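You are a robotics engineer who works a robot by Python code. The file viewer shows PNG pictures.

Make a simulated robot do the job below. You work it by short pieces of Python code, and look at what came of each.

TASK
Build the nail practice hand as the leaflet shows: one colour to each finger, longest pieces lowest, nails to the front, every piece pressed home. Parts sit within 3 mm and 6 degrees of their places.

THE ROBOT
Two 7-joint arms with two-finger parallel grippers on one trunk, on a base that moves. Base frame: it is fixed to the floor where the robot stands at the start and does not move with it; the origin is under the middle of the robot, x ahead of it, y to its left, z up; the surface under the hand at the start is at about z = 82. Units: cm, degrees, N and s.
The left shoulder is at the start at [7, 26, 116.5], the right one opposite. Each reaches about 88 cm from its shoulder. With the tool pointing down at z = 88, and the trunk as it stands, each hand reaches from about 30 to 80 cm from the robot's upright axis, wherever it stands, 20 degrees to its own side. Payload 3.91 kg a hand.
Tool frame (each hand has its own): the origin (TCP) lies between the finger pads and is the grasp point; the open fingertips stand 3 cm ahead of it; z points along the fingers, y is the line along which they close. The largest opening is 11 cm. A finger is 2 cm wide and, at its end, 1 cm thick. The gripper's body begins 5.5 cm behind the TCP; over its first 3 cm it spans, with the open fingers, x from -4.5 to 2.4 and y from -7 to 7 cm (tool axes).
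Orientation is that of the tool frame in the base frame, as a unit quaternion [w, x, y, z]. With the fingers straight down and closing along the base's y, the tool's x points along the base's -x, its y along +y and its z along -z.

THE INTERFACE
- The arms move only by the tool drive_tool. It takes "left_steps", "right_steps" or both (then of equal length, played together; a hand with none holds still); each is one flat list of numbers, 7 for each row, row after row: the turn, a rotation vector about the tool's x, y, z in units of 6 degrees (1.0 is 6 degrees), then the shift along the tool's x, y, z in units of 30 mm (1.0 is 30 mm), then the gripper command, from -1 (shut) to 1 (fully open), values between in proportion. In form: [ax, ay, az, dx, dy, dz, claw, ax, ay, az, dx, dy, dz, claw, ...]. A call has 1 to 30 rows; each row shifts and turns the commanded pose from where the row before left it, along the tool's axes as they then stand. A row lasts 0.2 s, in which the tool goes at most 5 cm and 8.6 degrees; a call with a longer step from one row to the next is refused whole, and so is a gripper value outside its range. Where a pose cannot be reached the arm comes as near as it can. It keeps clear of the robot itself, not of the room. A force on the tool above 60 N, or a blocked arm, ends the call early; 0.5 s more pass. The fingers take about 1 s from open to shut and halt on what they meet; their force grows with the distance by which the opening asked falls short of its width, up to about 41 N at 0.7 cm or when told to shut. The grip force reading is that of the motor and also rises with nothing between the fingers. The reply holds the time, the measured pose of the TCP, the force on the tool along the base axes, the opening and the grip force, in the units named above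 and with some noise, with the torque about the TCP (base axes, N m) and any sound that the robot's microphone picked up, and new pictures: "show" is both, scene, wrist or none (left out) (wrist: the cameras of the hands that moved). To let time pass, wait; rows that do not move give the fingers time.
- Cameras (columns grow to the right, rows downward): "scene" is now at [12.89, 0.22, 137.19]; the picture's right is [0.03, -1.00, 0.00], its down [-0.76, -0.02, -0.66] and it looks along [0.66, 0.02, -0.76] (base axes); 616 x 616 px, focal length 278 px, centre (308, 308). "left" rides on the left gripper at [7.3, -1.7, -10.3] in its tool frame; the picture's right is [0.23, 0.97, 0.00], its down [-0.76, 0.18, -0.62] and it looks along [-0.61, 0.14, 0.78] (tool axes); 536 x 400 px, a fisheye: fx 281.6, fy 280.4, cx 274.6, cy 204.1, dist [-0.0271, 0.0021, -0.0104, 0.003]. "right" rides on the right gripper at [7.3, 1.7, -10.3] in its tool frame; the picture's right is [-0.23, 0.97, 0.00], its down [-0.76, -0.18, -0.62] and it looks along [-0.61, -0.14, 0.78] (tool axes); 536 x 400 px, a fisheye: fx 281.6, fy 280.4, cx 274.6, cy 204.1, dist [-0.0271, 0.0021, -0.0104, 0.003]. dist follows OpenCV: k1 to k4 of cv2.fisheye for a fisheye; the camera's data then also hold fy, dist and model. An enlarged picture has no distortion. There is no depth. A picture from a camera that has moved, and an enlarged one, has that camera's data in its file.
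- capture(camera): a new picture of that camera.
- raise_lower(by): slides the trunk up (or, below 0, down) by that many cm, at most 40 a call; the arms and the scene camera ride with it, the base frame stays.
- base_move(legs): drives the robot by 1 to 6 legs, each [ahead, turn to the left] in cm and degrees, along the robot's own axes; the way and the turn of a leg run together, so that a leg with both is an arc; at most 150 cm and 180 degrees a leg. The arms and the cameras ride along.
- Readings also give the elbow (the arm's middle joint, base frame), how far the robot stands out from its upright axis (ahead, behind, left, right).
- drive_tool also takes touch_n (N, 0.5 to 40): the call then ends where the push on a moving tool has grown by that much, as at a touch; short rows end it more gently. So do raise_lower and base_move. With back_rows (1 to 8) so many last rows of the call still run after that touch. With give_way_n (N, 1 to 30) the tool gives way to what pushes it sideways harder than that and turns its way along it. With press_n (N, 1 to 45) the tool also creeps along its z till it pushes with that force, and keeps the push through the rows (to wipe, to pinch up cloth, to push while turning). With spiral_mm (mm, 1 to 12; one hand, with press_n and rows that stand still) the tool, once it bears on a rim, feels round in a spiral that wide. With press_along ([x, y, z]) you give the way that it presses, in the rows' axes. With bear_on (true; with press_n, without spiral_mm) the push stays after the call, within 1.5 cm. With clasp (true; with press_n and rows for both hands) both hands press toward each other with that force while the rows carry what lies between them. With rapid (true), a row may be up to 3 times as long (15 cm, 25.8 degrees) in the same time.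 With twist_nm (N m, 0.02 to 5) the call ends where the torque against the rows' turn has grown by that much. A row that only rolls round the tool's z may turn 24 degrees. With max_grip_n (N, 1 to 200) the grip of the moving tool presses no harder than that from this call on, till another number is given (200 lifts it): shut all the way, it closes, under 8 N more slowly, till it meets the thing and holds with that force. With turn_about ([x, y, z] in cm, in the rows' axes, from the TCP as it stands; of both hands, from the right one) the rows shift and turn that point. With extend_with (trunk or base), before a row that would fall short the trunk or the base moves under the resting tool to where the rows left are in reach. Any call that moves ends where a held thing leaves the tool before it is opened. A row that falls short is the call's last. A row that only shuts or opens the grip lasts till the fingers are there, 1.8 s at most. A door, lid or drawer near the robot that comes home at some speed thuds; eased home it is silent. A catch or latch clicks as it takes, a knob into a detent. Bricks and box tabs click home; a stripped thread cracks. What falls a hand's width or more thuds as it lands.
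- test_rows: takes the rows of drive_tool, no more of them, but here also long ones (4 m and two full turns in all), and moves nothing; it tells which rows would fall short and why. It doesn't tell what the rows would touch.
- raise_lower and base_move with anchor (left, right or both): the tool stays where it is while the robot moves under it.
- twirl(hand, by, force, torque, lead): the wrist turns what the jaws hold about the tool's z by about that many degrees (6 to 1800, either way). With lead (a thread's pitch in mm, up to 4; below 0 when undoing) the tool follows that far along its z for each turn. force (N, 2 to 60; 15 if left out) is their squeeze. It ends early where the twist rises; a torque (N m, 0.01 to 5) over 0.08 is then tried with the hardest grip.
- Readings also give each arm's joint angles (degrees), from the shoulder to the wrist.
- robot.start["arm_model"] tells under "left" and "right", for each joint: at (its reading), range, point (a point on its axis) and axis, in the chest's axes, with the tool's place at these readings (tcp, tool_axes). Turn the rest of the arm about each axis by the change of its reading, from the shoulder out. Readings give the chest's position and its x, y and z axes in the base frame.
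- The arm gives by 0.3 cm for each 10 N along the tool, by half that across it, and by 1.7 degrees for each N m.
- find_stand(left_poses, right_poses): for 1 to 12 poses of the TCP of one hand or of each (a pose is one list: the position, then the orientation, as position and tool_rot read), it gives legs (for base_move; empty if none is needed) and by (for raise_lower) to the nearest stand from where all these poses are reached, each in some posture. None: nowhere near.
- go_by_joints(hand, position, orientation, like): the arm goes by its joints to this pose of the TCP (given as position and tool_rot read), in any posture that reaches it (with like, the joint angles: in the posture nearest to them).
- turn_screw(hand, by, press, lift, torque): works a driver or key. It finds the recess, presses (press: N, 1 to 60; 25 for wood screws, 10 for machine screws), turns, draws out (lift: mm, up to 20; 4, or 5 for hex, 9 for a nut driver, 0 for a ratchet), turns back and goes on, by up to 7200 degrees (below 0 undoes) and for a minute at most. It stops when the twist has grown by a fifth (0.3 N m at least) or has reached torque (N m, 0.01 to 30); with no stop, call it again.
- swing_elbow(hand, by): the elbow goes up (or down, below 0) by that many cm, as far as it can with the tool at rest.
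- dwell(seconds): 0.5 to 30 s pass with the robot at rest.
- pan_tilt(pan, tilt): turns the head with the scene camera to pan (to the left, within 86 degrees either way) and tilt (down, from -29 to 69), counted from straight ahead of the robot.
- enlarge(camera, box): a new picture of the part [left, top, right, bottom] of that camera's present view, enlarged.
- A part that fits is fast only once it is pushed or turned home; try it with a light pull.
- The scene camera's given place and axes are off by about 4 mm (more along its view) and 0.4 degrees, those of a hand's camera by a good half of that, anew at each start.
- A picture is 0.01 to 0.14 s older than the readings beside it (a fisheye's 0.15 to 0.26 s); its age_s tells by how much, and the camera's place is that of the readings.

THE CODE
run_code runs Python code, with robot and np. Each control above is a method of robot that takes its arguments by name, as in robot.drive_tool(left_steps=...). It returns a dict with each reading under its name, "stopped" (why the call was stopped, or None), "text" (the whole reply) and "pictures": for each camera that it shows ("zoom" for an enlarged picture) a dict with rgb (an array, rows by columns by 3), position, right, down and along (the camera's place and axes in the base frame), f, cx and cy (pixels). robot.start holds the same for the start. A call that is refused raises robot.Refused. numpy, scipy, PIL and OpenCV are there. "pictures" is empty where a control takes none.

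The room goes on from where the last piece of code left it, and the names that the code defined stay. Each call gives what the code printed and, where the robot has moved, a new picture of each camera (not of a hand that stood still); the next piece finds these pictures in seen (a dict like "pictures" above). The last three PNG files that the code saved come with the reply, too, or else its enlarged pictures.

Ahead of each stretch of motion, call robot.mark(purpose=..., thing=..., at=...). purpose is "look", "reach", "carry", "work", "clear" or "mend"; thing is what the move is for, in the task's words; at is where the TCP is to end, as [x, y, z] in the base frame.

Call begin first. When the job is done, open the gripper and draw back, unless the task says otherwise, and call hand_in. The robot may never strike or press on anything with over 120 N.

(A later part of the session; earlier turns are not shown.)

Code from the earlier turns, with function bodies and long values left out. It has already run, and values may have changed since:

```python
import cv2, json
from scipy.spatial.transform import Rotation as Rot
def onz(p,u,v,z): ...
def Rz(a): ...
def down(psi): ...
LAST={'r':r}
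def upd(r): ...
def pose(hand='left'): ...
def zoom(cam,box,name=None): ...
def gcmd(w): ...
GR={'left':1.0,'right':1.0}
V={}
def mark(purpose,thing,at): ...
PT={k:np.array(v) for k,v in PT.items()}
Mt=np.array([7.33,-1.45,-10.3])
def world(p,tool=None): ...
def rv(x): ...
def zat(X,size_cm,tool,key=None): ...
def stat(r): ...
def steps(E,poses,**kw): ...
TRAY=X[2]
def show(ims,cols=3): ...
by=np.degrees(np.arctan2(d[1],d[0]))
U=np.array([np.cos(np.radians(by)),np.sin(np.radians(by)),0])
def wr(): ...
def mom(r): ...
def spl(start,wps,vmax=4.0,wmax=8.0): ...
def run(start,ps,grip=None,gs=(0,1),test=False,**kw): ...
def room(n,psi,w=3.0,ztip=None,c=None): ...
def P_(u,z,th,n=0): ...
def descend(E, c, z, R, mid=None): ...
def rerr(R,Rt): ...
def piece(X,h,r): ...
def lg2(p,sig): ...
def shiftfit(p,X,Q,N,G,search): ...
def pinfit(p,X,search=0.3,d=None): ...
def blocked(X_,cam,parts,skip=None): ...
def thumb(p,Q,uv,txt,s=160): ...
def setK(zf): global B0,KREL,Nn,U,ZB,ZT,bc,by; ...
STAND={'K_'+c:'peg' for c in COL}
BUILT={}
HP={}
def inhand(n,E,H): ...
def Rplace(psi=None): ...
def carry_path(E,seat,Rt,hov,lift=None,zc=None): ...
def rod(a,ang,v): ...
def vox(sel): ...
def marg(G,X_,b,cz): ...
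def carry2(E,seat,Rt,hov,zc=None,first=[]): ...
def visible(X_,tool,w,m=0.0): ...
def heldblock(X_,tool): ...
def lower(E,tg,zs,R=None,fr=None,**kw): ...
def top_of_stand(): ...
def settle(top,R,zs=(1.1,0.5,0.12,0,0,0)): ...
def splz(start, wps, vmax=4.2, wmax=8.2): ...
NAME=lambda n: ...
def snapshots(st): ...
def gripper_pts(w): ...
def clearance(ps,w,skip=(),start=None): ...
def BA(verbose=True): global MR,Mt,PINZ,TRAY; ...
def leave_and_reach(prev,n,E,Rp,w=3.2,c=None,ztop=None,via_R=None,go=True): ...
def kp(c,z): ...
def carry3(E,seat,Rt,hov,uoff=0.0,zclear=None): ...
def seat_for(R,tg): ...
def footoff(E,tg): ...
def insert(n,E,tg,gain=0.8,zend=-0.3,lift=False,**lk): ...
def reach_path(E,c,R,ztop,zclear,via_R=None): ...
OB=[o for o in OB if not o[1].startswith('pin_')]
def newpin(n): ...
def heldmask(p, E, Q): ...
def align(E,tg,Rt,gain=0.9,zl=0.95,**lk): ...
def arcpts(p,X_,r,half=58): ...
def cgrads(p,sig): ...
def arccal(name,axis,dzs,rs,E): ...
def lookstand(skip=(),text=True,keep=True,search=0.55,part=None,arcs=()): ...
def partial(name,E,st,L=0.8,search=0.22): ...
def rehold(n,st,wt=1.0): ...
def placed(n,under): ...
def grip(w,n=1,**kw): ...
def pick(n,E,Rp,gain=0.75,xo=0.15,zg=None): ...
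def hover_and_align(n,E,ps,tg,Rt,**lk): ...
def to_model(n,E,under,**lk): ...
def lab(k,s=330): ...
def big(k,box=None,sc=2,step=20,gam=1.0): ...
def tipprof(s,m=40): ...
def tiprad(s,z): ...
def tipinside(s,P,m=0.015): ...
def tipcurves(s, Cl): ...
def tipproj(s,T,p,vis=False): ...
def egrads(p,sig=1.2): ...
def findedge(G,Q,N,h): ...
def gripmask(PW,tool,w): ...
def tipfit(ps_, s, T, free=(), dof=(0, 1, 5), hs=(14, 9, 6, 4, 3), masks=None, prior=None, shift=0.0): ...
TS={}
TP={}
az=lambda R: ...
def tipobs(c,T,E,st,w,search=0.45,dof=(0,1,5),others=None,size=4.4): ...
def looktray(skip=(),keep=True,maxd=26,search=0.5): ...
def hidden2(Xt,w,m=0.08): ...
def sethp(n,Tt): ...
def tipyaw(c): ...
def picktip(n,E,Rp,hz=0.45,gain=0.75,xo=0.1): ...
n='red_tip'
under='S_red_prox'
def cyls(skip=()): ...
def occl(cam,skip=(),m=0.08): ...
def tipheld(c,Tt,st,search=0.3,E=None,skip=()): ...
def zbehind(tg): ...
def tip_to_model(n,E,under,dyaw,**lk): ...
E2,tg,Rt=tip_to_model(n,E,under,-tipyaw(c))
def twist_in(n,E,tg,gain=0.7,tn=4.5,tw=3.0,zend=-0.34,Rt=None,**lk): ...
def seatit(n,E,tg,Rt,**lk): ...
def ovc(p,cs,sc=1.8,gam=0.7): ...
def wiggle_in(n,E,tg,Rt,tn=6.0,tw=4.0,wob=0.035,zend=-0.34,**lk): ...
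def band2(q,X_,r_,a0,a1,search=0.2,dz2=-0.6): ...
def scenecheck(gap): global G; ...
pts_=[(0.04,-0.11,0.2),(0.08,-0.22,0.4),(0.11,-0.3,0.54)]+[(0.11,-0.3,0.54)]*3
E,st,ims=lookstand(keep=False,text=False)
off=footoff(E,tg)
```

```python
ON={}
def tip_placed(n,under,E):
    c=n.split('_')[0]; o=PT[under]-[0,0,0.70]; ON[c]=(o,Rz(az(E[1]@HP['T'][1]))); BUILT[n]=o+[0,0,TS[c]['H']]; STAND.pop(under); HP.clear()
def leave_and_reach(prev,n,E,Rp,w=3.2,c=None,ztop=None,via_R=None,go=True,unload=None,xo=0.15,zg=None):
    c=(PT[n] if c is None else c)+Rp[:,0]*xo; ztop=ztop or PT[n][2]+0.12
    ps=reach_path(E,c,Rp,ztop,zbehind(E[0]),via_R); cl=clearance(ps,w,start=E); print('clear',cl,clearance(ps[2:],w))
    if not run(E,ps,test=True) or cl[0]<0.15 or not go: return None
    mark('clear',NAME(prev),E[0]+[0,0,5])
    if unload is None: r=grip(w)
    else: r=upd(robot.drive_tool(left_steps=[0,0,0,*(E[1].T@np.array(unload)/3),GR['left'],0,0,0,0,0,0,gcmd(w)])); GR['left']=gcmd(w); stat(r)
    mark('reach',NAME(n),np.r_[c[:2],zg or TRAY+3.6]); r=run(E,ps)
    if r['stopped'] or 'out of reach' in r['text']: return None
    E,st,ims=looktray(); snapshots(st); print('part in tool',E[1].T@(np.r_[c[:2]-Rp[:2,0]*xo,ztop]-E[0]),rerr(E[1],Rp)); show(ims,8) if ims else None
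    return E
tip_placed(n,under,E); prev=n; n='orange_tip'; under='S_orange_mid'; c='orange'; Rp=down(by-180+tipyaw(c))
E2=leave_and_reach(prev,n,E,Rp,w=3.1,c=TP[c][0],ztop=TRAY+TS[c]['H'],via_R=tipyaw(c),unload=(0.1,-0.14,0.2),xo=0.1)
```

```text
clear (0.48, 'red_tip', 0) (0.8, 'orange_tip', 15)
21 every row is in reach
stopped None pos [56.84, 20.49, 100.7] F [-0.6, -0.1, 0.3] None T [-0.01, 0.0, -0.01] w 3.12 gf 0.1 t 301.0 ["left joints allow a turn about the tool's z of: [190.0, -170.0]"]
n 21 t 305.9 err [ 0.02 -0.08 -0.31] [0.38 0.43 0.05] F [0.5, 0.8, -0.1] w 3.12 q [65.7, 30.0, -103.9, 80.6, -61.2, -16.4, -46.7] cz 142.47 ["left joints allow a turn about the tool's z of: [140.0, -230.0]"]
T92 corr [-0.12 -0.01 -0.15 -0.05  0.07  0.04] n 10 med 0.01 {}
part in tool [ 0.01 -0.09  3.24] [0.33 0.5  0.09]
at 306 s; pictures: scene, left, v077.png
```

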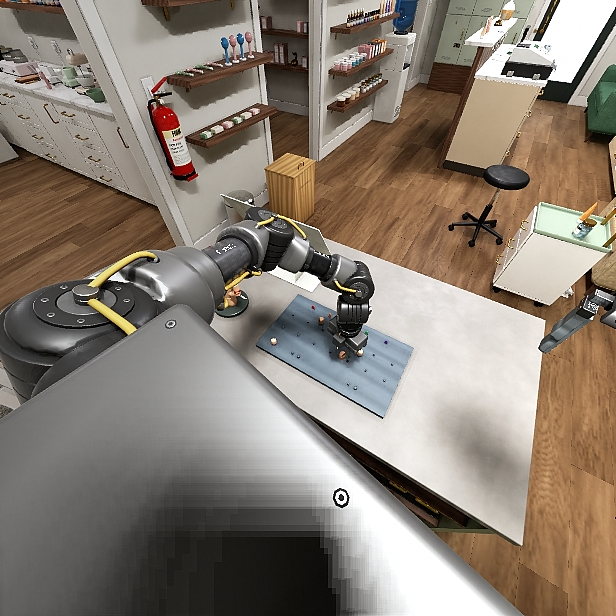

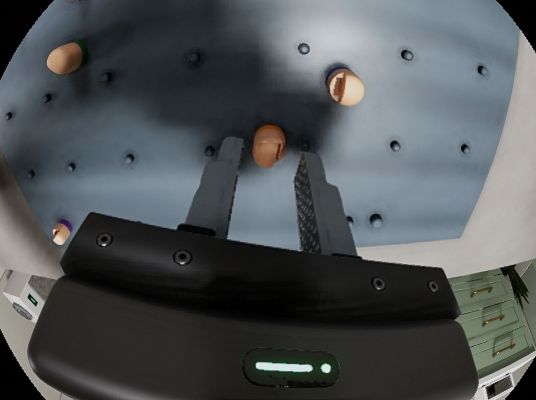

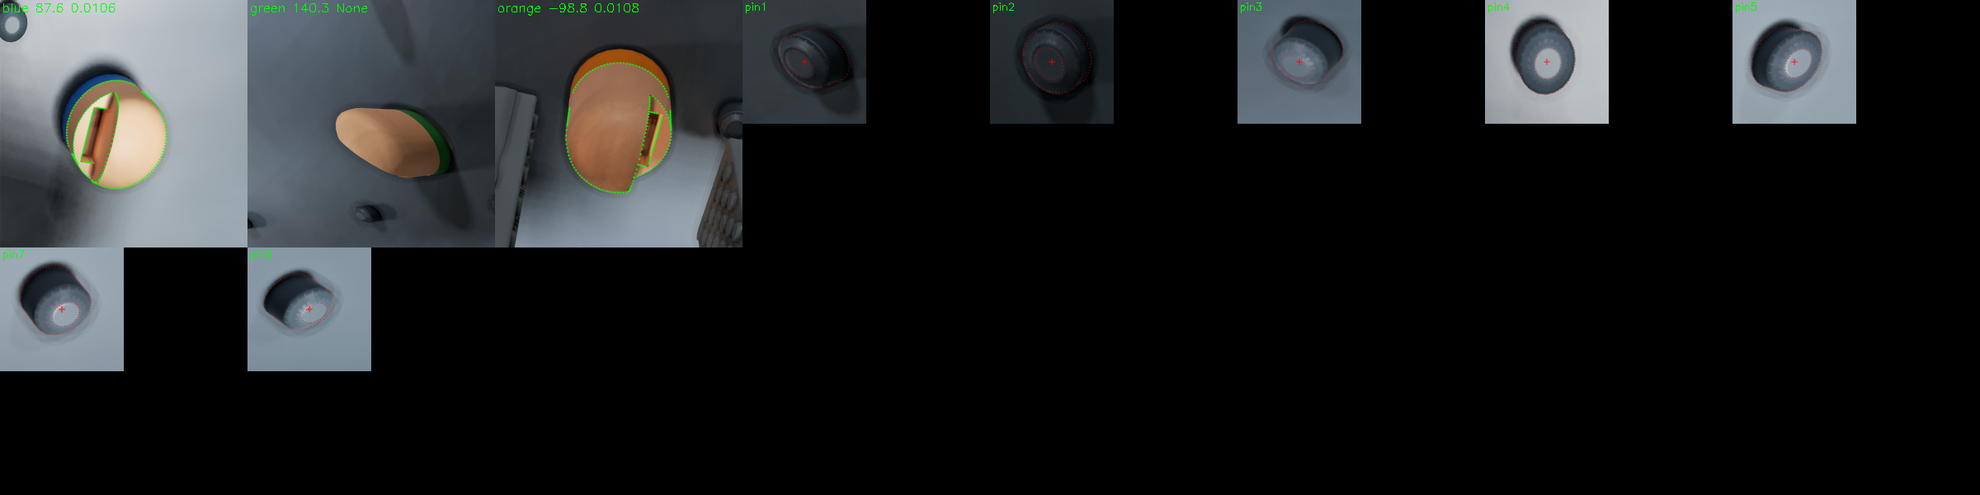

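```python
OB[:]=[o for o in OB if o[0]!='T92_L_green']
_tipobs=tipobs
def tipobs(*a,**k):
    o=_tipobs(*a,**k); return o if o and o[3] is not None else None
E=picktip(n,E2,Rp,hz=0.85); print(HP['foot'])
```

```text
clear (2.61, 'blue_tip', 4)
n 5 t 307.1 err [0.12 0.23 0.04] [0.01 0.11 0.05] F [-0.6, -0.1, 0.0] w 3.12 q [63.7, 29.4, -104.5, 77.2, -58.1, -16.1, -49.6] cz 142.47 ["left joints allow a turn about the tool's z of: [140.0, -240.0]"]
grip None w 1.86 gf 11.3 F [-0.2, -0.8, 0.8] []
T93 corr [-0.1  -0.02  0.09 -0.13 -0.03  0.07] n 8 med 0.012 {}
was [-0.05  0.13  4.03] held [-0.09  0.01  4.03] ax [-0.  0.  1.] dpsi 0.10946134887803749 [-0.35 -0.01  0.12]
[-0.09  0.01  4.03]
at 309 s; pictures: scene, left, v078.png
```

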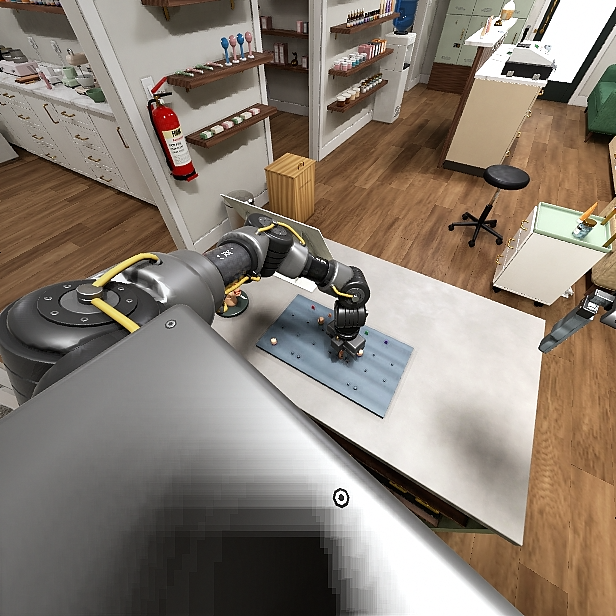

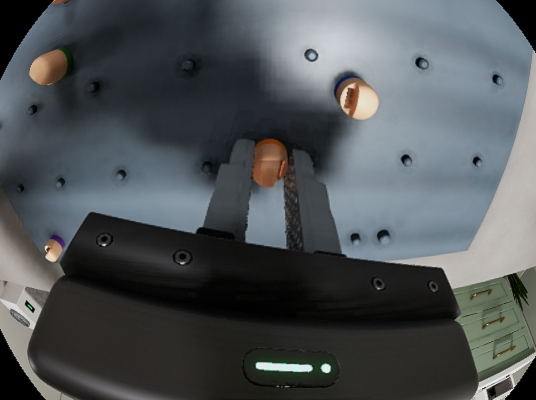

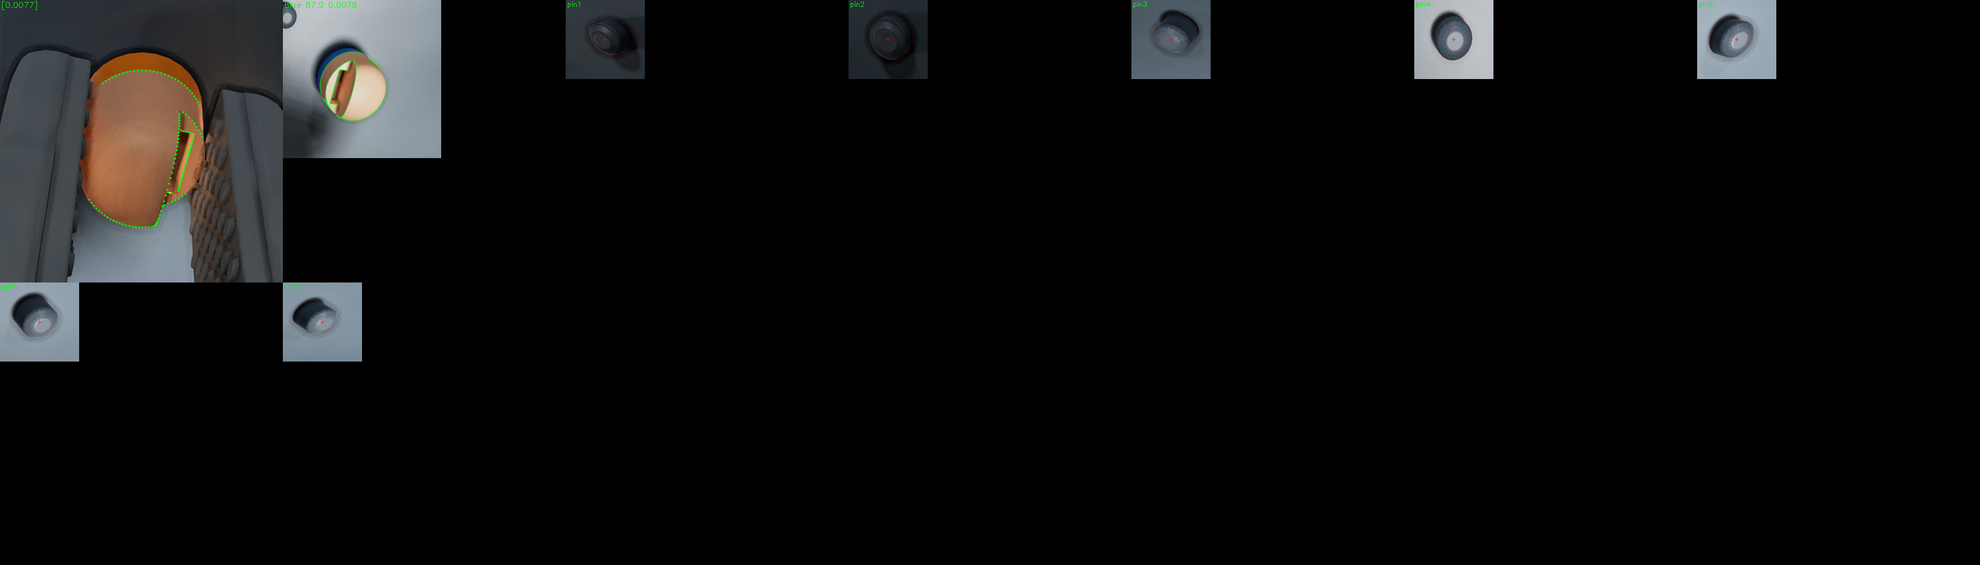

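```python
E2,tg,Rt=tip_to_model(n,E,under,-tipyaw(c))
```

```text
slot az 3.331915004496756
clear (0.61, 'S_green_mid', 21) (0.61, 'S_green_mid', 17)
24 every row is in reach
n 24 t 313.9 err [ 0.36 -0.18  0.24] [ 0.18 -0.08  0.02] F [-0.1, 0.8, 0.9] w 1.86 q [97.2, 77.4, -114.6, 75.1, -73.2, 5.8, 4.4] cz 142.51 ["left joints allow a turn about the tool's z of: [180.0, -170.0]"]
T94 corr [ 0.02  0.06 -0.05  0.05 -0.11  0.1 ] {'S_green_mid': 0.009, 'S_blue_mid': 0.013, 'S_purple_mid': 0.028, 'txtN': 0.006, 'txtT': 0.003, 'txtR': 0.01, 'S_orange_mid': 0.025}
slip [-0. -0.  0.]
off [0.38 0.15 1.89] [ 0.23 -0.18  0.12] slot az 3.5026975847360666
at 314 s; pictures: scene, left, v079.png
```

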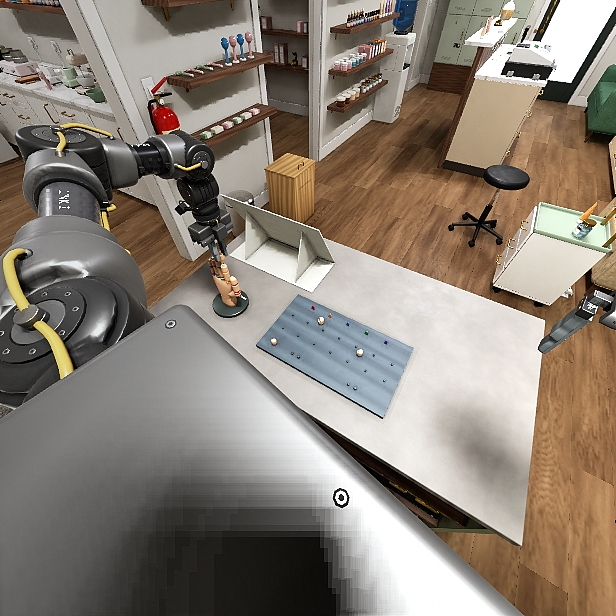

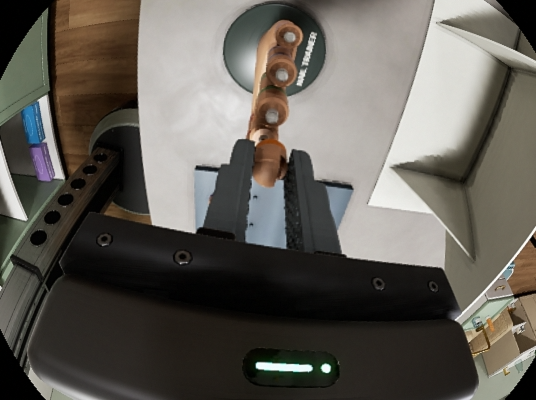

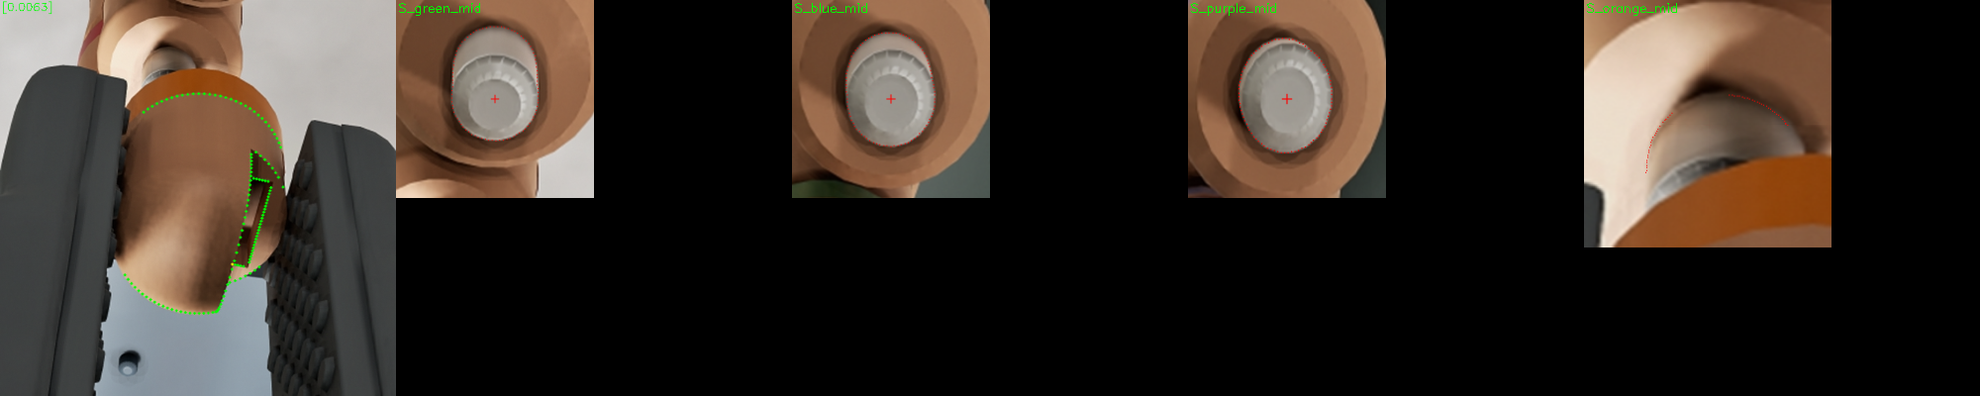

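```python
E,ok=seatit(n,E2,tg,Rt); print(ok,'slot az',az(E[1]@HP['T'][1]))
```

```text
stopped None pos [56.74, 23.23, 108.76] F [0.4, 0.0, 0.4] [-0.3, -0.13, -0.17] T [-0.01, 0.01, -0.01] w 1.86 gf 10.8 t 315.0 ["left joints allow a turn about the tool's z of: [180.0, -170.0]"]
T95 corr [-0.13 -0.03  0.01  0.11 -0.05  0.1 ] {'S_green_mid': 0.016, 'S_blue_mid': 0.006, 'S_purple_mid': 0.027, 'txtT': 0.005, 'txtR': 0.007}
off [-0.09  0.03  1.1 ] [ 0.22 -0.21  0.12]
stopped stopped in row 8 (left hand): the force on the tool changed by as much as was asked; the commanded pose now lies on the row's line, as far along as the tool got pos [56.69, 23.42, 108.21] F [-0.4, -1.0, 0.0] None T [-0.03, -0.02, 0.0] w 1.86 gf 10.6 t 317.0 ["left joints allow a turn about the tool's z of: [180.0, -170.0]", "stopped in row 8 (left hand): the force on the tool changed by as much as was asked; the commanded pose now lies on the row's line, as far along as the tool got"]
T96 corr [ 0.02 -0.23  0.02  0.04 -0.12  0.09] {'S_green_mid': 0.021, 'S_blue_mid': 0.011, 'S_purple_mid': 0.044, 'txtT': 0.006, 'txtR': 0.005}
off [-0.    0.    0.56]
False slot az 3.4125083839222445
at 317 s; pictures: scene, left, 831_zoom.png, 832_zoom.png, 833_zoom.png
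```

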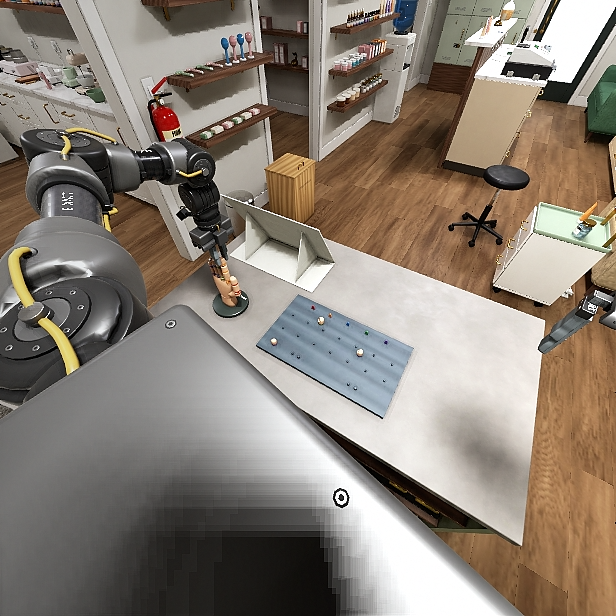

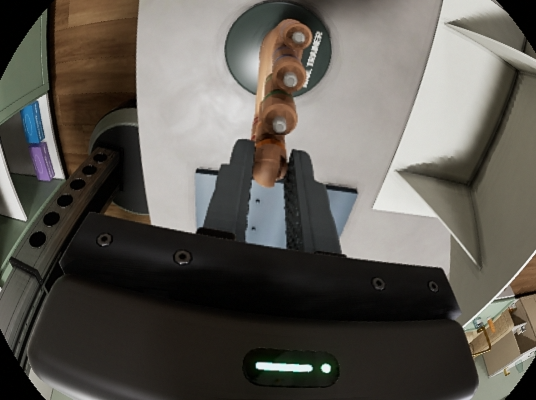

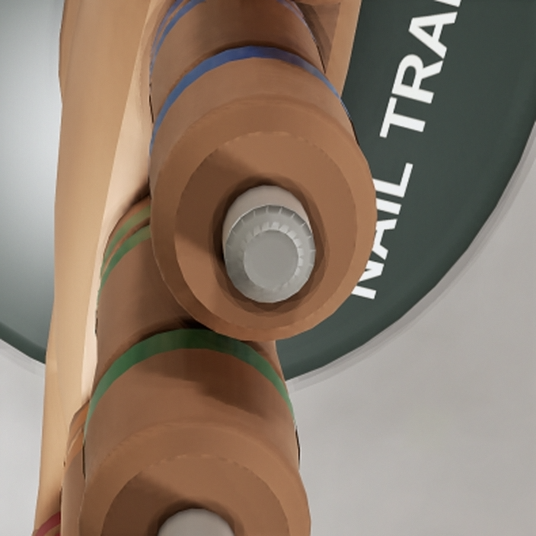

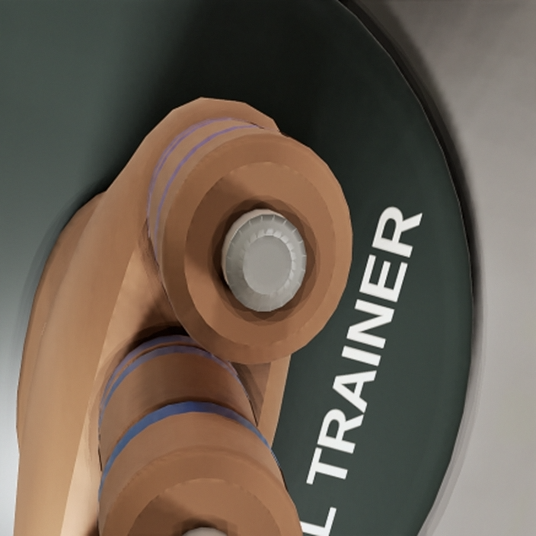

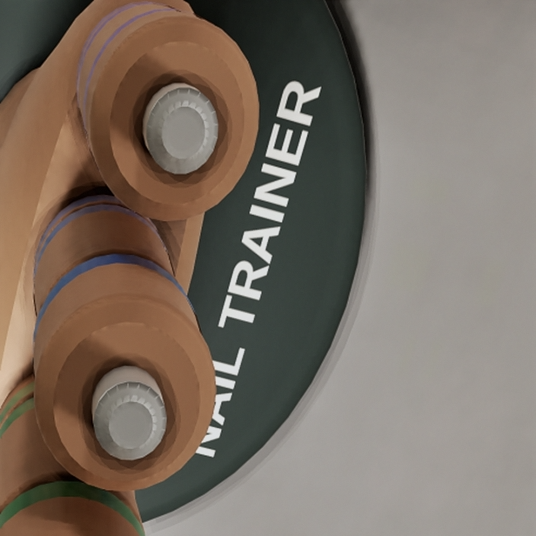

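```python
def presstip(n,E,tg,Rt,brace=0.0,tn=18,depth=1.5,**lk):
    mark('work',NAME(n)+' pressed home',seat_for(E[1],tg)); zs=np.r_[0.04,np.arange(0.16,depth+0.01,0.14)]
    r=steps(E,[(E[0]+U*brace*z/depth-[0,0,z],E[1]) for z in zs]+[(E[0]+U*brace-[0,0,zs[-1]],E[1])]*2,touch_n=tn,max_grip_n=25)
    E,st,ims=lookstand(keep=False,**lk); print('off',footoff(E,tg),'slot az',az(E[1]@HP['T'][1])); return E,r,st
E,r,st=presstip(n,E,tg,Rt,brace=0.08)
Tt,im=tipheld(c,HP['T'],st,0.15,E,skip=(under,)); print('slip',Tt[0]-HP['T'][0],az(E[1]@Tt[1]))
pz=zoom('scene',[210,255,245,290]); show([im,pz['rgb']],2)
```

```text
stopped stopped in row 12 (left hand): the force on the tool changed by as much as was asked; the commanded pose now lies on the row's line, as far along as the tool got pos [56.9, 23.33, 107.46] F [-1.4, -2.0, 4.3] None T [-0.07, -0.01, 0.02] w 1.82 gf 23.5 t 320.0 ["left joints allow a turn about the tool's z of: [180.0, -170.0]", 'heard: snap', "stopped in row 12 (left hand): the force on the tool changed by as much as was asked; the commanded pose now lies on the row's line, as far along as the tool got"]
T97 corr [-0.15 -0.17  0.07  0.05 -0.3   0.09] {'S_green_mid': 0.012, 'S_blue_mid': 0.016, 'S_purple_mid': 0.041, 'txtT': 0.007, 'txtR': 0.012}
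off [ 0.03 -0.01 -0.15] slot az 3.011268441202923
slip [-0.  0.  0.] 3.0309019514779467
at 320 s; pictures: scene, left, v080.png
```

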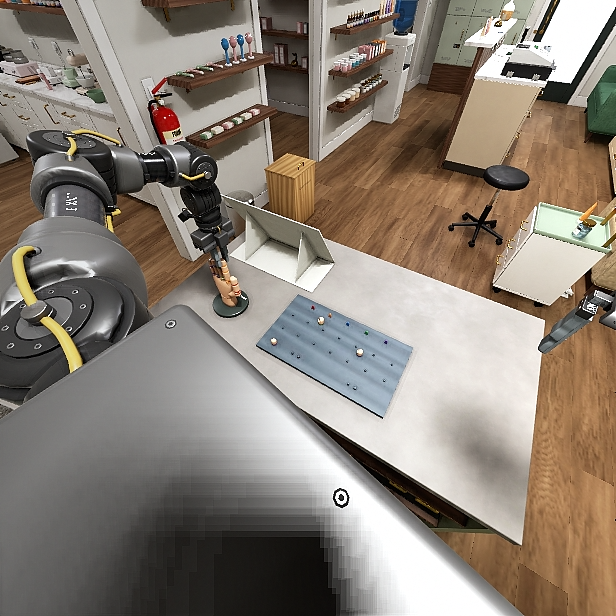

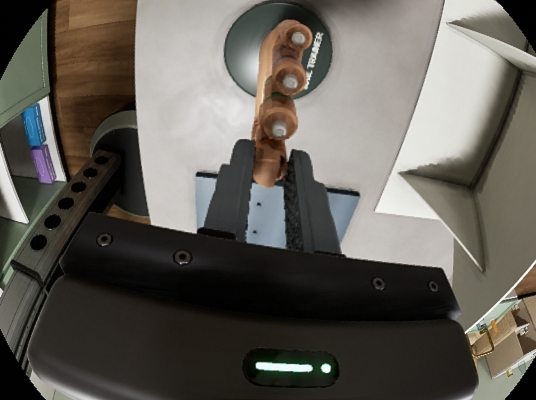

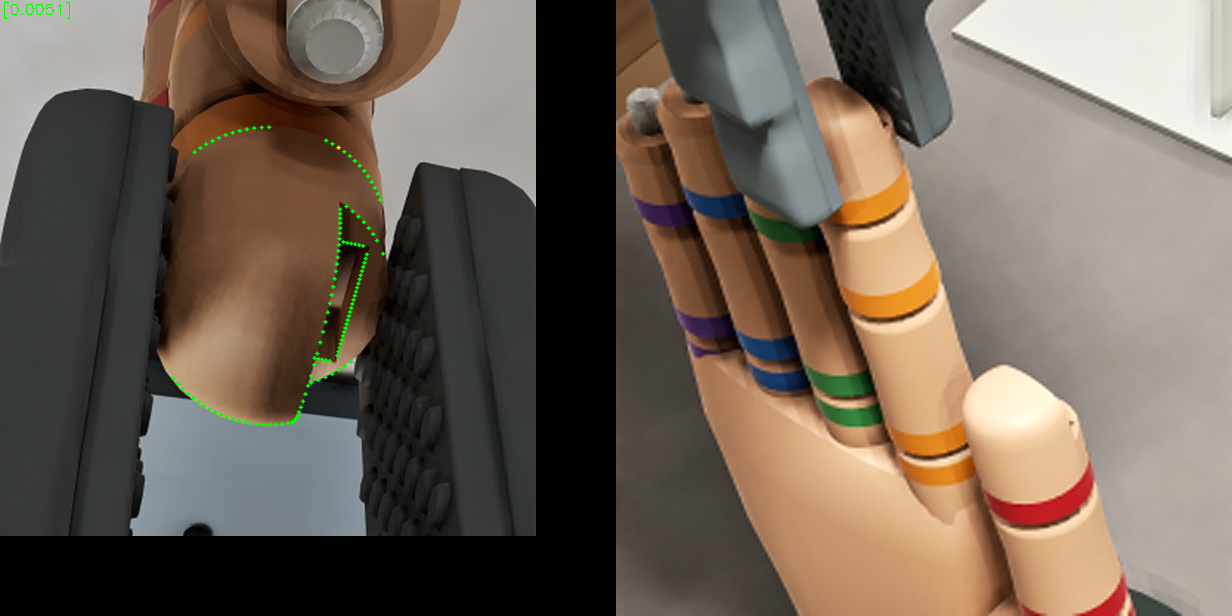

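```python
tip_placed(n,under,E); prev=n; n='green_tip'; under='S_green_mid'; c='green'; Rp=down(by-180+tipyaw(c))
E2=leave_and_reach(prev,n,E,Rp,w=3.1,c=TP[c][0],ztop=TRAY+TS[c]['H']+0.15,via_R=tipyaw(c),unload=(-0.07,-0.11,0.17),xo=0.1)
```

```text
clear (0.55, 'orange_tip', 0) (0.97, 'green_tip', 21)
25 every row is in reach
stopped None pos [56.9, 23.38, 107.41] F [-0.1, 0.5, -0.3] None T [0.0, 0.01, -0.02] w 3.11 gf 0.0 t 320.8 ["left joints allow a turn about the tool's z of: [180.0, -170.0]"]
n 25 t 325.9 err [-0.07  0.03  0.04] [-0.2   0.16 -0.15] F [0.8, 0.5, 0.0] w 3.11 q [60.8, 37.3, -87.9, 58.7, -64.3, -11.1, 161.5] cz 142.6 ["left joints allow a turn about the tool's z of: [360.0, -20.0]"]
T98 corr [ 0.03  0.03 -0.02  0.01 -0.03  0.07] n 5 med 0.018 {}
part in tool [-0.1  -0.07  3.72] [-0.2   0.13 -0.08]
at 326 s; pictures: scene, left, v081.png
```

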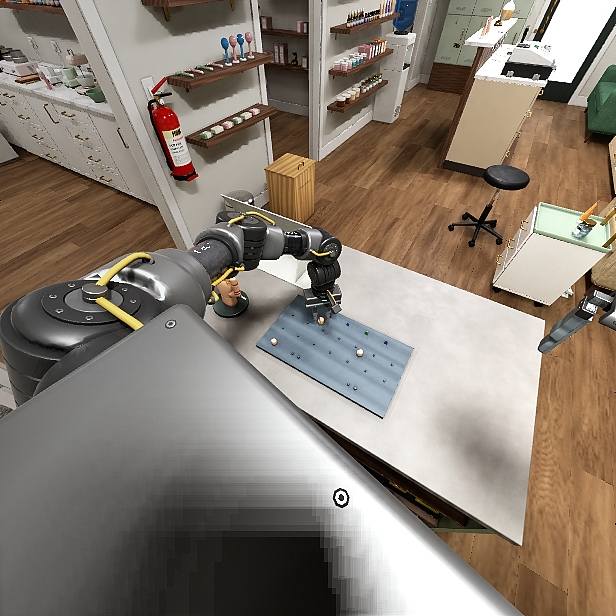

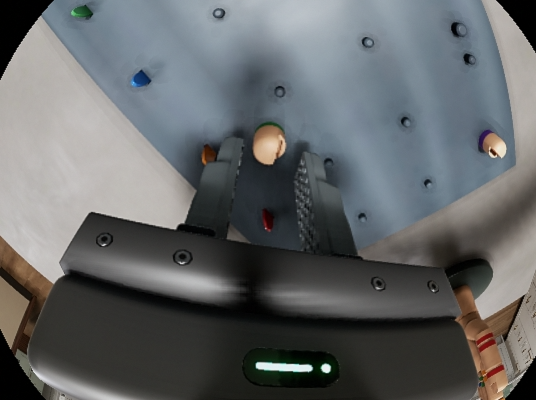

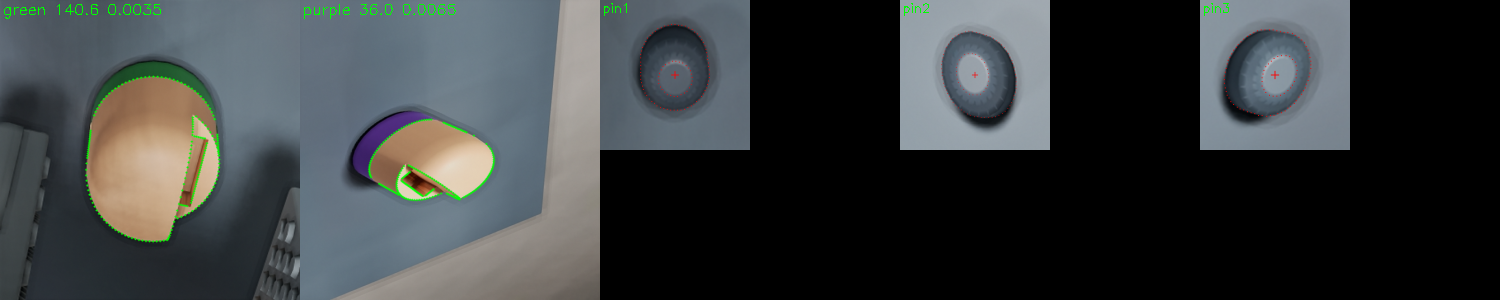

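```python
E=picktip(n,E2,Rp,hz=0.5); print(HP['foot'])
```

```text
clear (0.7, 'orange_nail', 4)
n 5 t 327.2 err [ 0.03 -0.09  0.08] [ 0.15 -0.31 -0.26] F [0.8, 0.6, 0.2] w 3.11 q [57.3, 34.2, -85.8, 51.6, -61.4, -11.8, 156.4] cz 142.62 ["left joints allow a turn about the tool's z of: [360.0, -280.0]"]
grip None w 1.94 gf 8.8 F [0.0, -0.6, -0.2] []
T99 corr [ 0.    0.04 -0.03 -0.01 -0.09  0.12] n 5 med 0.011 {'L_purple': 0.047}
was [-0.05  0.06  3.6 ] held [-0.05 -0.01  3.6 ] ax [ 0.01 -0.    1.  ] dpsi 0.8463937571756268 [ 0.19 -0.25 -0.14]
[-0.05 -0.    3.6 ]
at 330 s; pictures: scene, left, v082.png
```

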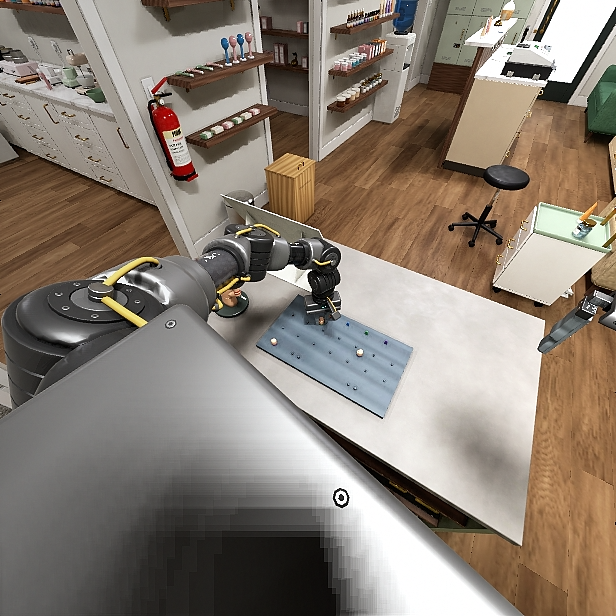

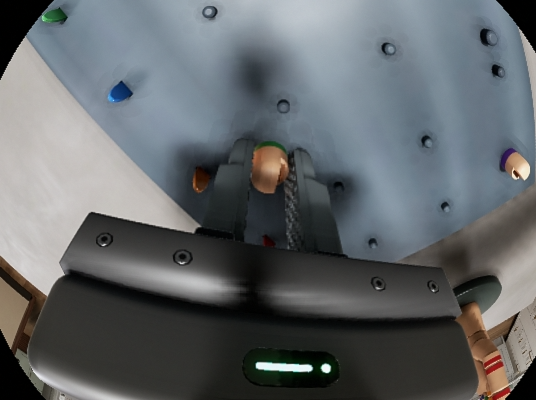

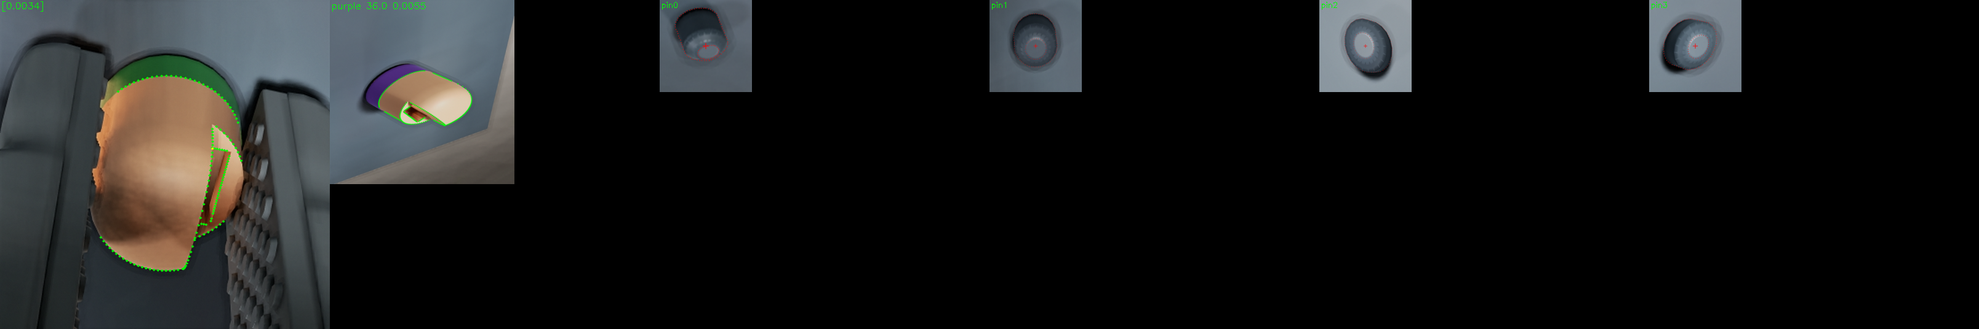

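```python
E2,tg,Rt=tip_to_model(n,E,under,-tipyaw(c))
```

```text
slot az 3.331907093301514
clear (0.54, 'orange_tip', 25) (0.54, 'orange_tip', 21)
28 every row is in reach
n 28 t 335.7 err [-0.03 -0.03 -0.15] [-0.19  0.16 -0.22] F [0.7, -0.1, 0.5] w 1.94 q [95.9, 77.0, -114.0, 68.9, -73.7, 8.1, -1.9] cz 142.83 ["left joints allow a turn about the tool's z of: [170.0, -170.0]"]
T100 corr [-0.06 -0.04  0.01  0.18 -0.04  0.11] {'S_blue_mid': 0.009, 'S_purple_mid': 0.024, 'txtN': 0.009, 'txtT': 0.004, 'txtR': 0.002}
slip [ 0.03 -0.01  0.  ]
off [-0.11  0.21  1.56] [-0.    0.13 -0.11] slot az 2.7872288666249347
at 336 s; pictures: scene, left, v083.png
```

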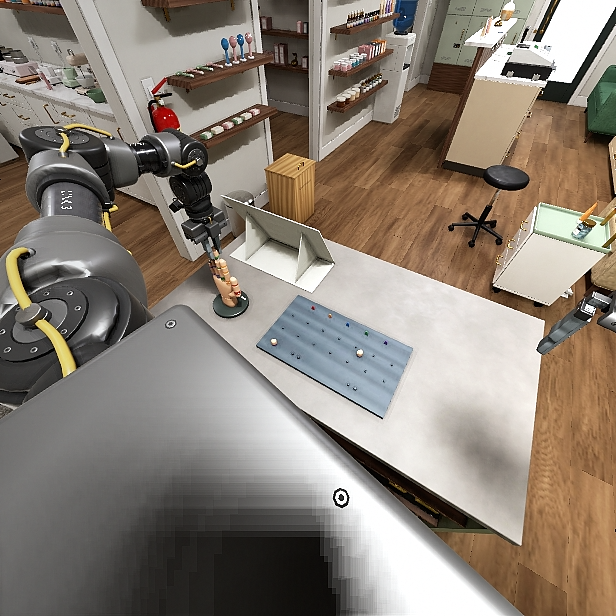

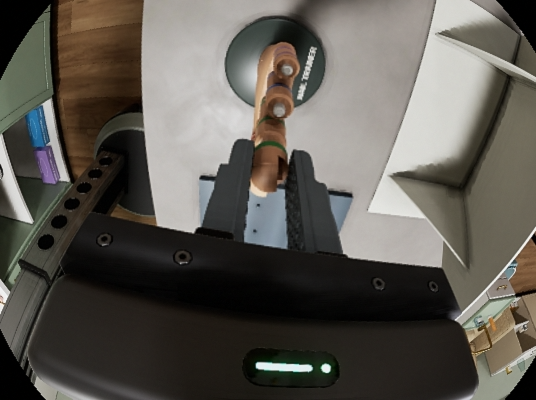

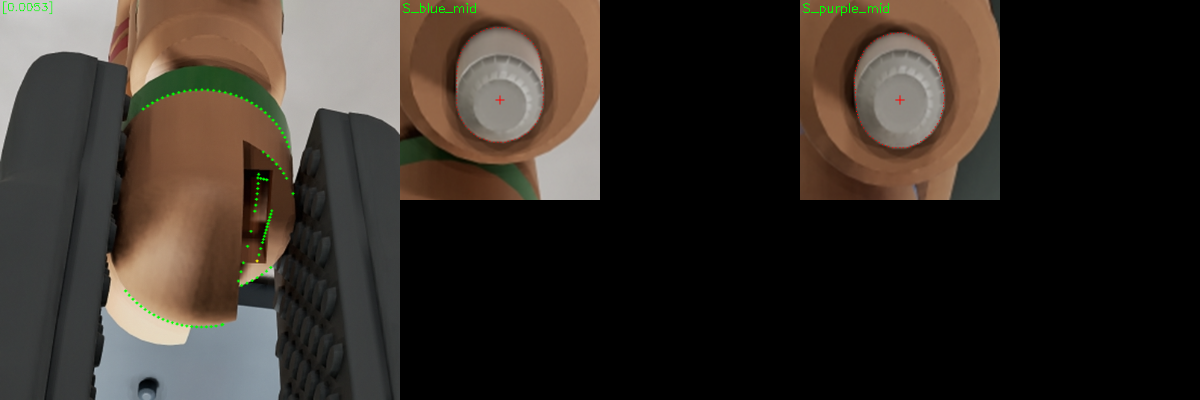

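```python
def tipheld2(c,Tt,st,E=None,skip=(),yaws=np.arange(-24,25,2),dof=(0,1,5)):
    I=(np.zeros(3),down(0)); tool=pose('left'); k=st+'_h_'+c; zat(tool[0]+tool[1]@(Tt[0]+Tt[1]@[0,0,1.4]),4.2,tool,k); p=world(V[k],I); w=LAST['r']['left_gripper_width']
    T=(I[1]@Tt[0],I[1]@Tt[1]); s=TS[c]; G=egrads(p,2.0); best=[]
    def mk(PW,Q,K):
        Pt=PW@I[1]; m=np.array([not hidden2(X_,w) for X_ in Pt])
        if E: m&=occl(E[0]+E[1]@Mt,skip)(Pt@E[1].T+E[0])
        return m
    X_=T[0]+T[1]@[0,0,1.6]
    for a in yaws:
        Ta=(T[0],T[1]@Rz(a)); Q,N,M,K,PW=tipproj(s,Ta,p,True); M&=mk(PW,Q,K)
        if M.sum()<40: continue
        uv,sc,_=shiftfit(p,X_,Q[M],N[M],G,0.2); best.append((sc,a,uv))
    if not best: return Tt,p['rgb'].copy()
    sc,a,uv=max(best,key=lambda b:b[0]); T1=(onz(p,uv[0]+.5,uv[1]+.5,X_[2])-T[1]@[0,0,1.6],T[1]@Rz(a))
    _,T2,ims,es,_=tipfit([p],s,T1,dof=dof,hs=(7,5,3,3),masks=[mk]); cv2.putText(ims[0],'%s yaw %d'%(es,a),(2,14),0,0.5,(0,255,0),1)
    return (I[1].T@T2[0],I[1].T@T2[1]),ims[0]
T_old=HP['T']; Tt,im=tipheld2(c,T_old,'T100',E2,skip=(under,)); print(Tt[0],az(E2[1]@Tt[1]))
Tb,imb=tipheld2(c,Tt,'T100',E2,skip=(under,),yaws=[0],dof=(0,1,2,3,4,5)); print(Tb[0],az(E2[1]@Tb[1]),(E2[1]@Tb[1])[:,2])
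show([im,imb],2); print(LAST['r']['text'])
```

```text
[-0.02 -0.01  3.6 ] 13.113358902996435
[-0.06  0.    3.67] 13.057039740877837 [0. 0. 1.]
clock: 335.7
left_position: [56.57, 25.63, 109.9]
left_tool_rot: [0.002, 0.693, 0.721, -0.004]
left_ft_force: [0.7, -0.1, 0.5]
left_mean force: [-0.16, -0.2, -0.37]
left_wrist_torque: [0.0, -0.01, -0.01]
left_gripper_width: 1.94
left_gripper_force: 9.4
left_joint angles: [95.9, 77.0, -114.0, 68.9, -73.7, 8.1, -1.9]
left_elbow: [35.08, 19.24, 142.45]
right_position: [57.02, -55.63, 134.57]
right_tool_rot: [0.001, 0.025, 1.0, 0.001]
right_ft_force: [0.7, 0.4, 0.3]
right_mean force: [0.48, -0.5, 0.27]
right_wrist_torque: [-0.01, -0.03, 0.0]
right_gripper_width: 11.02
right_gripper_force: 0.0
right_joint angles: [131.5, 16.3, -110.8, 115.0, -65.3, 32.5, -171.5]
right_elbow: [47.05, -77.57, 166.5]
left joints allow a turn about the tool's z of: [170.0, -170.0]
trunk travel left (down, up): [-93.6, 0.4]
robot x, y, heading: [13.41, -42.14, -2.7]
stands out: [49.0, 28.4, 79.9, 40.7]
chest position: [13.37, -42.2, 142.83]
chest axes: [[0.9987, -0.0509, -0.0001], [0.0509, 0.9987, -0.0001], [0.0002, 0.0001, 1.0]]
head pan, tilt: [42.0, 52.0]
at 336 s; pictures: v084.png
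```

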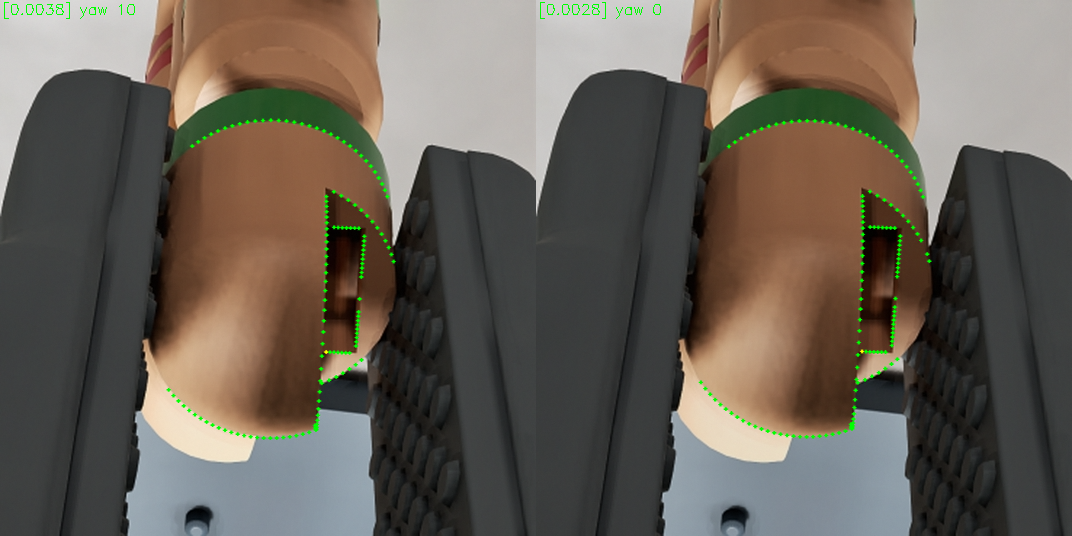

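```python
sethp(n,Tt); Rt=Rplace(by-180-HP['dpsi']); print(HP['dpsi'],az(Rt@HP['T'][1]),HP['foot'])
print('clear at seat',clearance([(seat_for(Rt,tg)+[0,0,1],Rt),(seat_for(Rt,tg),Rt)],1.94,skip=(under,)))
def aligntip(n,E,tg,Rt,under,gain=0.9,zl=1.0,**lk):
    c=n.split('_')[0]; k=1-gain; off=footoff(E,tg); h=off[2]; d=np.r_[off[:2],0]; dr=Rot.from_matrix(Rt@E[1].T).as_rotvec(); ps=[]
    for z,f,fr in zip([zl+(h-zl)*0.6,zl+(h-zl)*0.15,zl,zl,zl,zl],[k+0.25*gain,k,k,k,k,k],[0.5,1,1,1,1,1]):
        R_=Rot.from_rotvec(dr*fr).as_matrix()@E[1]; ps.append((seat_for(R_,tg)+d*f+[0,0,z],R_))
    r=steps(E,ps,max_grip_n=25); E,st,ims=lookstand(keep=False,**lk); Tt,im=tipheld2(c,HP['T'],st,E,skip=(under,),yaws=np.arange(-14,15,2)); print('slip',Tt[0]-HP['T'][0]); sethp(n,Tt)
    print('off',footoff(E,tg),rerr(E[1],Rt),'slot az',az(E[1]@Tt[1])); show([cv2.resize(im,(400,400))]+ims,7); return E
E=aligntip(n,E2,tg,Rt,under)
```

```text
10.737402057534462 3.33204706609237 [-0.02 -0.01  3.6 ]
clear at seat (0.27, 'orange_tip', 0)
stopped None pos [56.76, 25.3, 109.41] F [-0.4, -1.1, -1.0] [-0.14, 0.1, -0.13] T [-0.03, -0.01, 0.0] w 1.88 gf 22.7 t 337.0 ["left joints allow a turn about the tool's z of: [160.0, -180.0]"]
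T101 corr [-0.1  -0.   -0.    0.02 -0.14  0.04] {'S_blue_mid': 0.005, 'S_purple_mid': 0.023, 'txtN': 0.003, 'txtT': 0.003, 'txtR': 0.007}
slip [-0.  0.  0.]
off [ 0.03 -0.08  1.06] [0.02 0.17 0.48] slot az 3.9478324857731217
at 337 s; pictures: scene, left, v085.png
```

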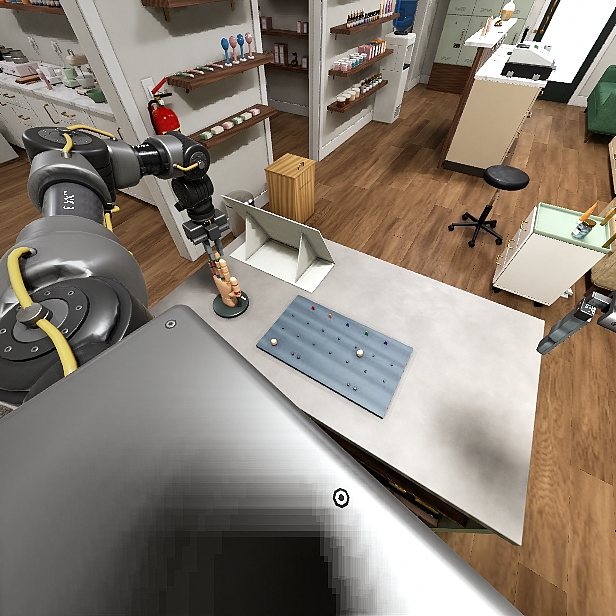

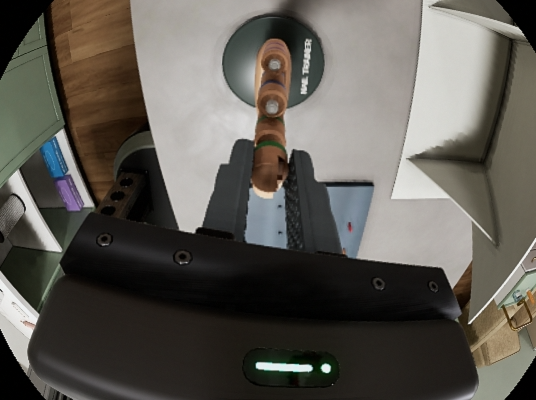

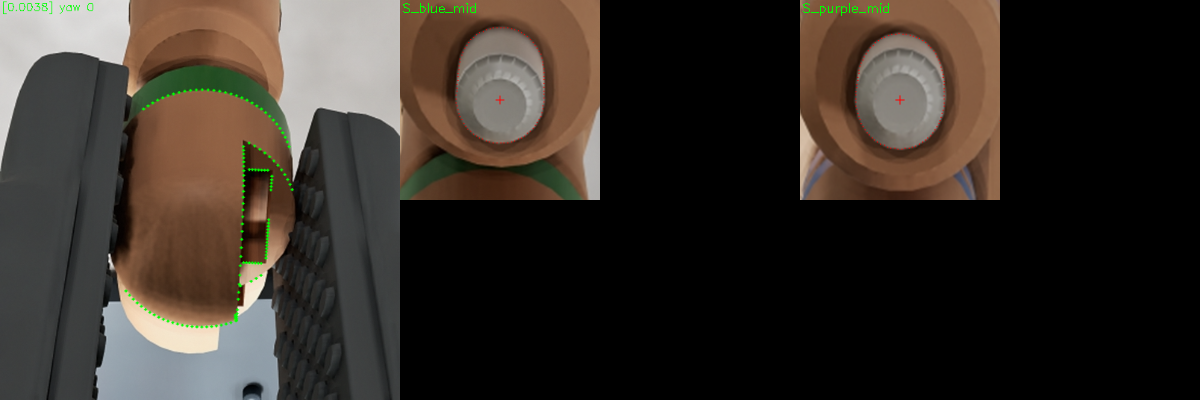

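```python
def drivetip(n,E,tg,under,gain=0.7,tn=18,zend=-0.95,brace=0.0,**lk):
    c=n.split('_')[0]; R_=Rz(by-90-az(E[1]@HP['T'][1]))@E[1]; off=footoff(E,tg); d=np.r_[off[:2],0]*(1-gain); s_=seat_for(R_,tg)+d
    mark('work',NAME(n)+' pressed home',seat_for(R_,tg)); zs=[z for z in[0.92,0.82,0.72,0.62] if z<off[2]-0.03]+list(np.arange(0.5,zend-0.01,-0.145))+[zend]*2
    r=steps(E,[(s_+[0,0,z]+U*brace*max(0.5-z,0)/1.45,R_) for z in zs],touch_n=tn)
    E,st,ims=lookstand(keep=False,**lk); Tt,im=tipheld2(c,HP['T'],st,E,skip=(under,),yaws=np.arange(-14,15,2)); print('slip',Tt[0]-HP['T'][0]); sethp(n,Tt)
    print('off',footoff(E,tg),'slot az',az(E[1]@Tt[1])); pz=zoom('scene',[203,250,243,290]); show([im,pz['rgb']],2); return E,r
E,r=drivetip(n,E,tg,under)
```

```text
stopped stopped in row 16 (left hand): the force on the tool changed by as much as was asked; the commanded pose now lies on the row's line, as far along as the tool got pos [56.74, 25.45, 108.31] F [0.2, 0.9, 3.1] None T [0.02, 0.04, -0.02] w 1.88 gf 23.0 t 340.8 ["left joints allow a turn about the tool's z of: [160.0, -190.0]", 'heard: snap', "stopped in row 16 (left hand): the force on the tool changed by as much as was asked; the commanded pose now lies on the row's line, as far along as the tool got"]
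T102 corr [-0.12 -0.04  0.02 -0.02 -0.29  0.03] {'S_blue_mid': 0.004, 'S_purple_mid': 0.026, 'txtN': 0.005, 'txtT': 0.007, 'txtR': 0.013}
slip [-0.01  0.    0.  ]
off [ 0.02  0.03 -0.02] slot az 3.0652597637013215
at 341 s; pictures: scene, left, v086.png
```

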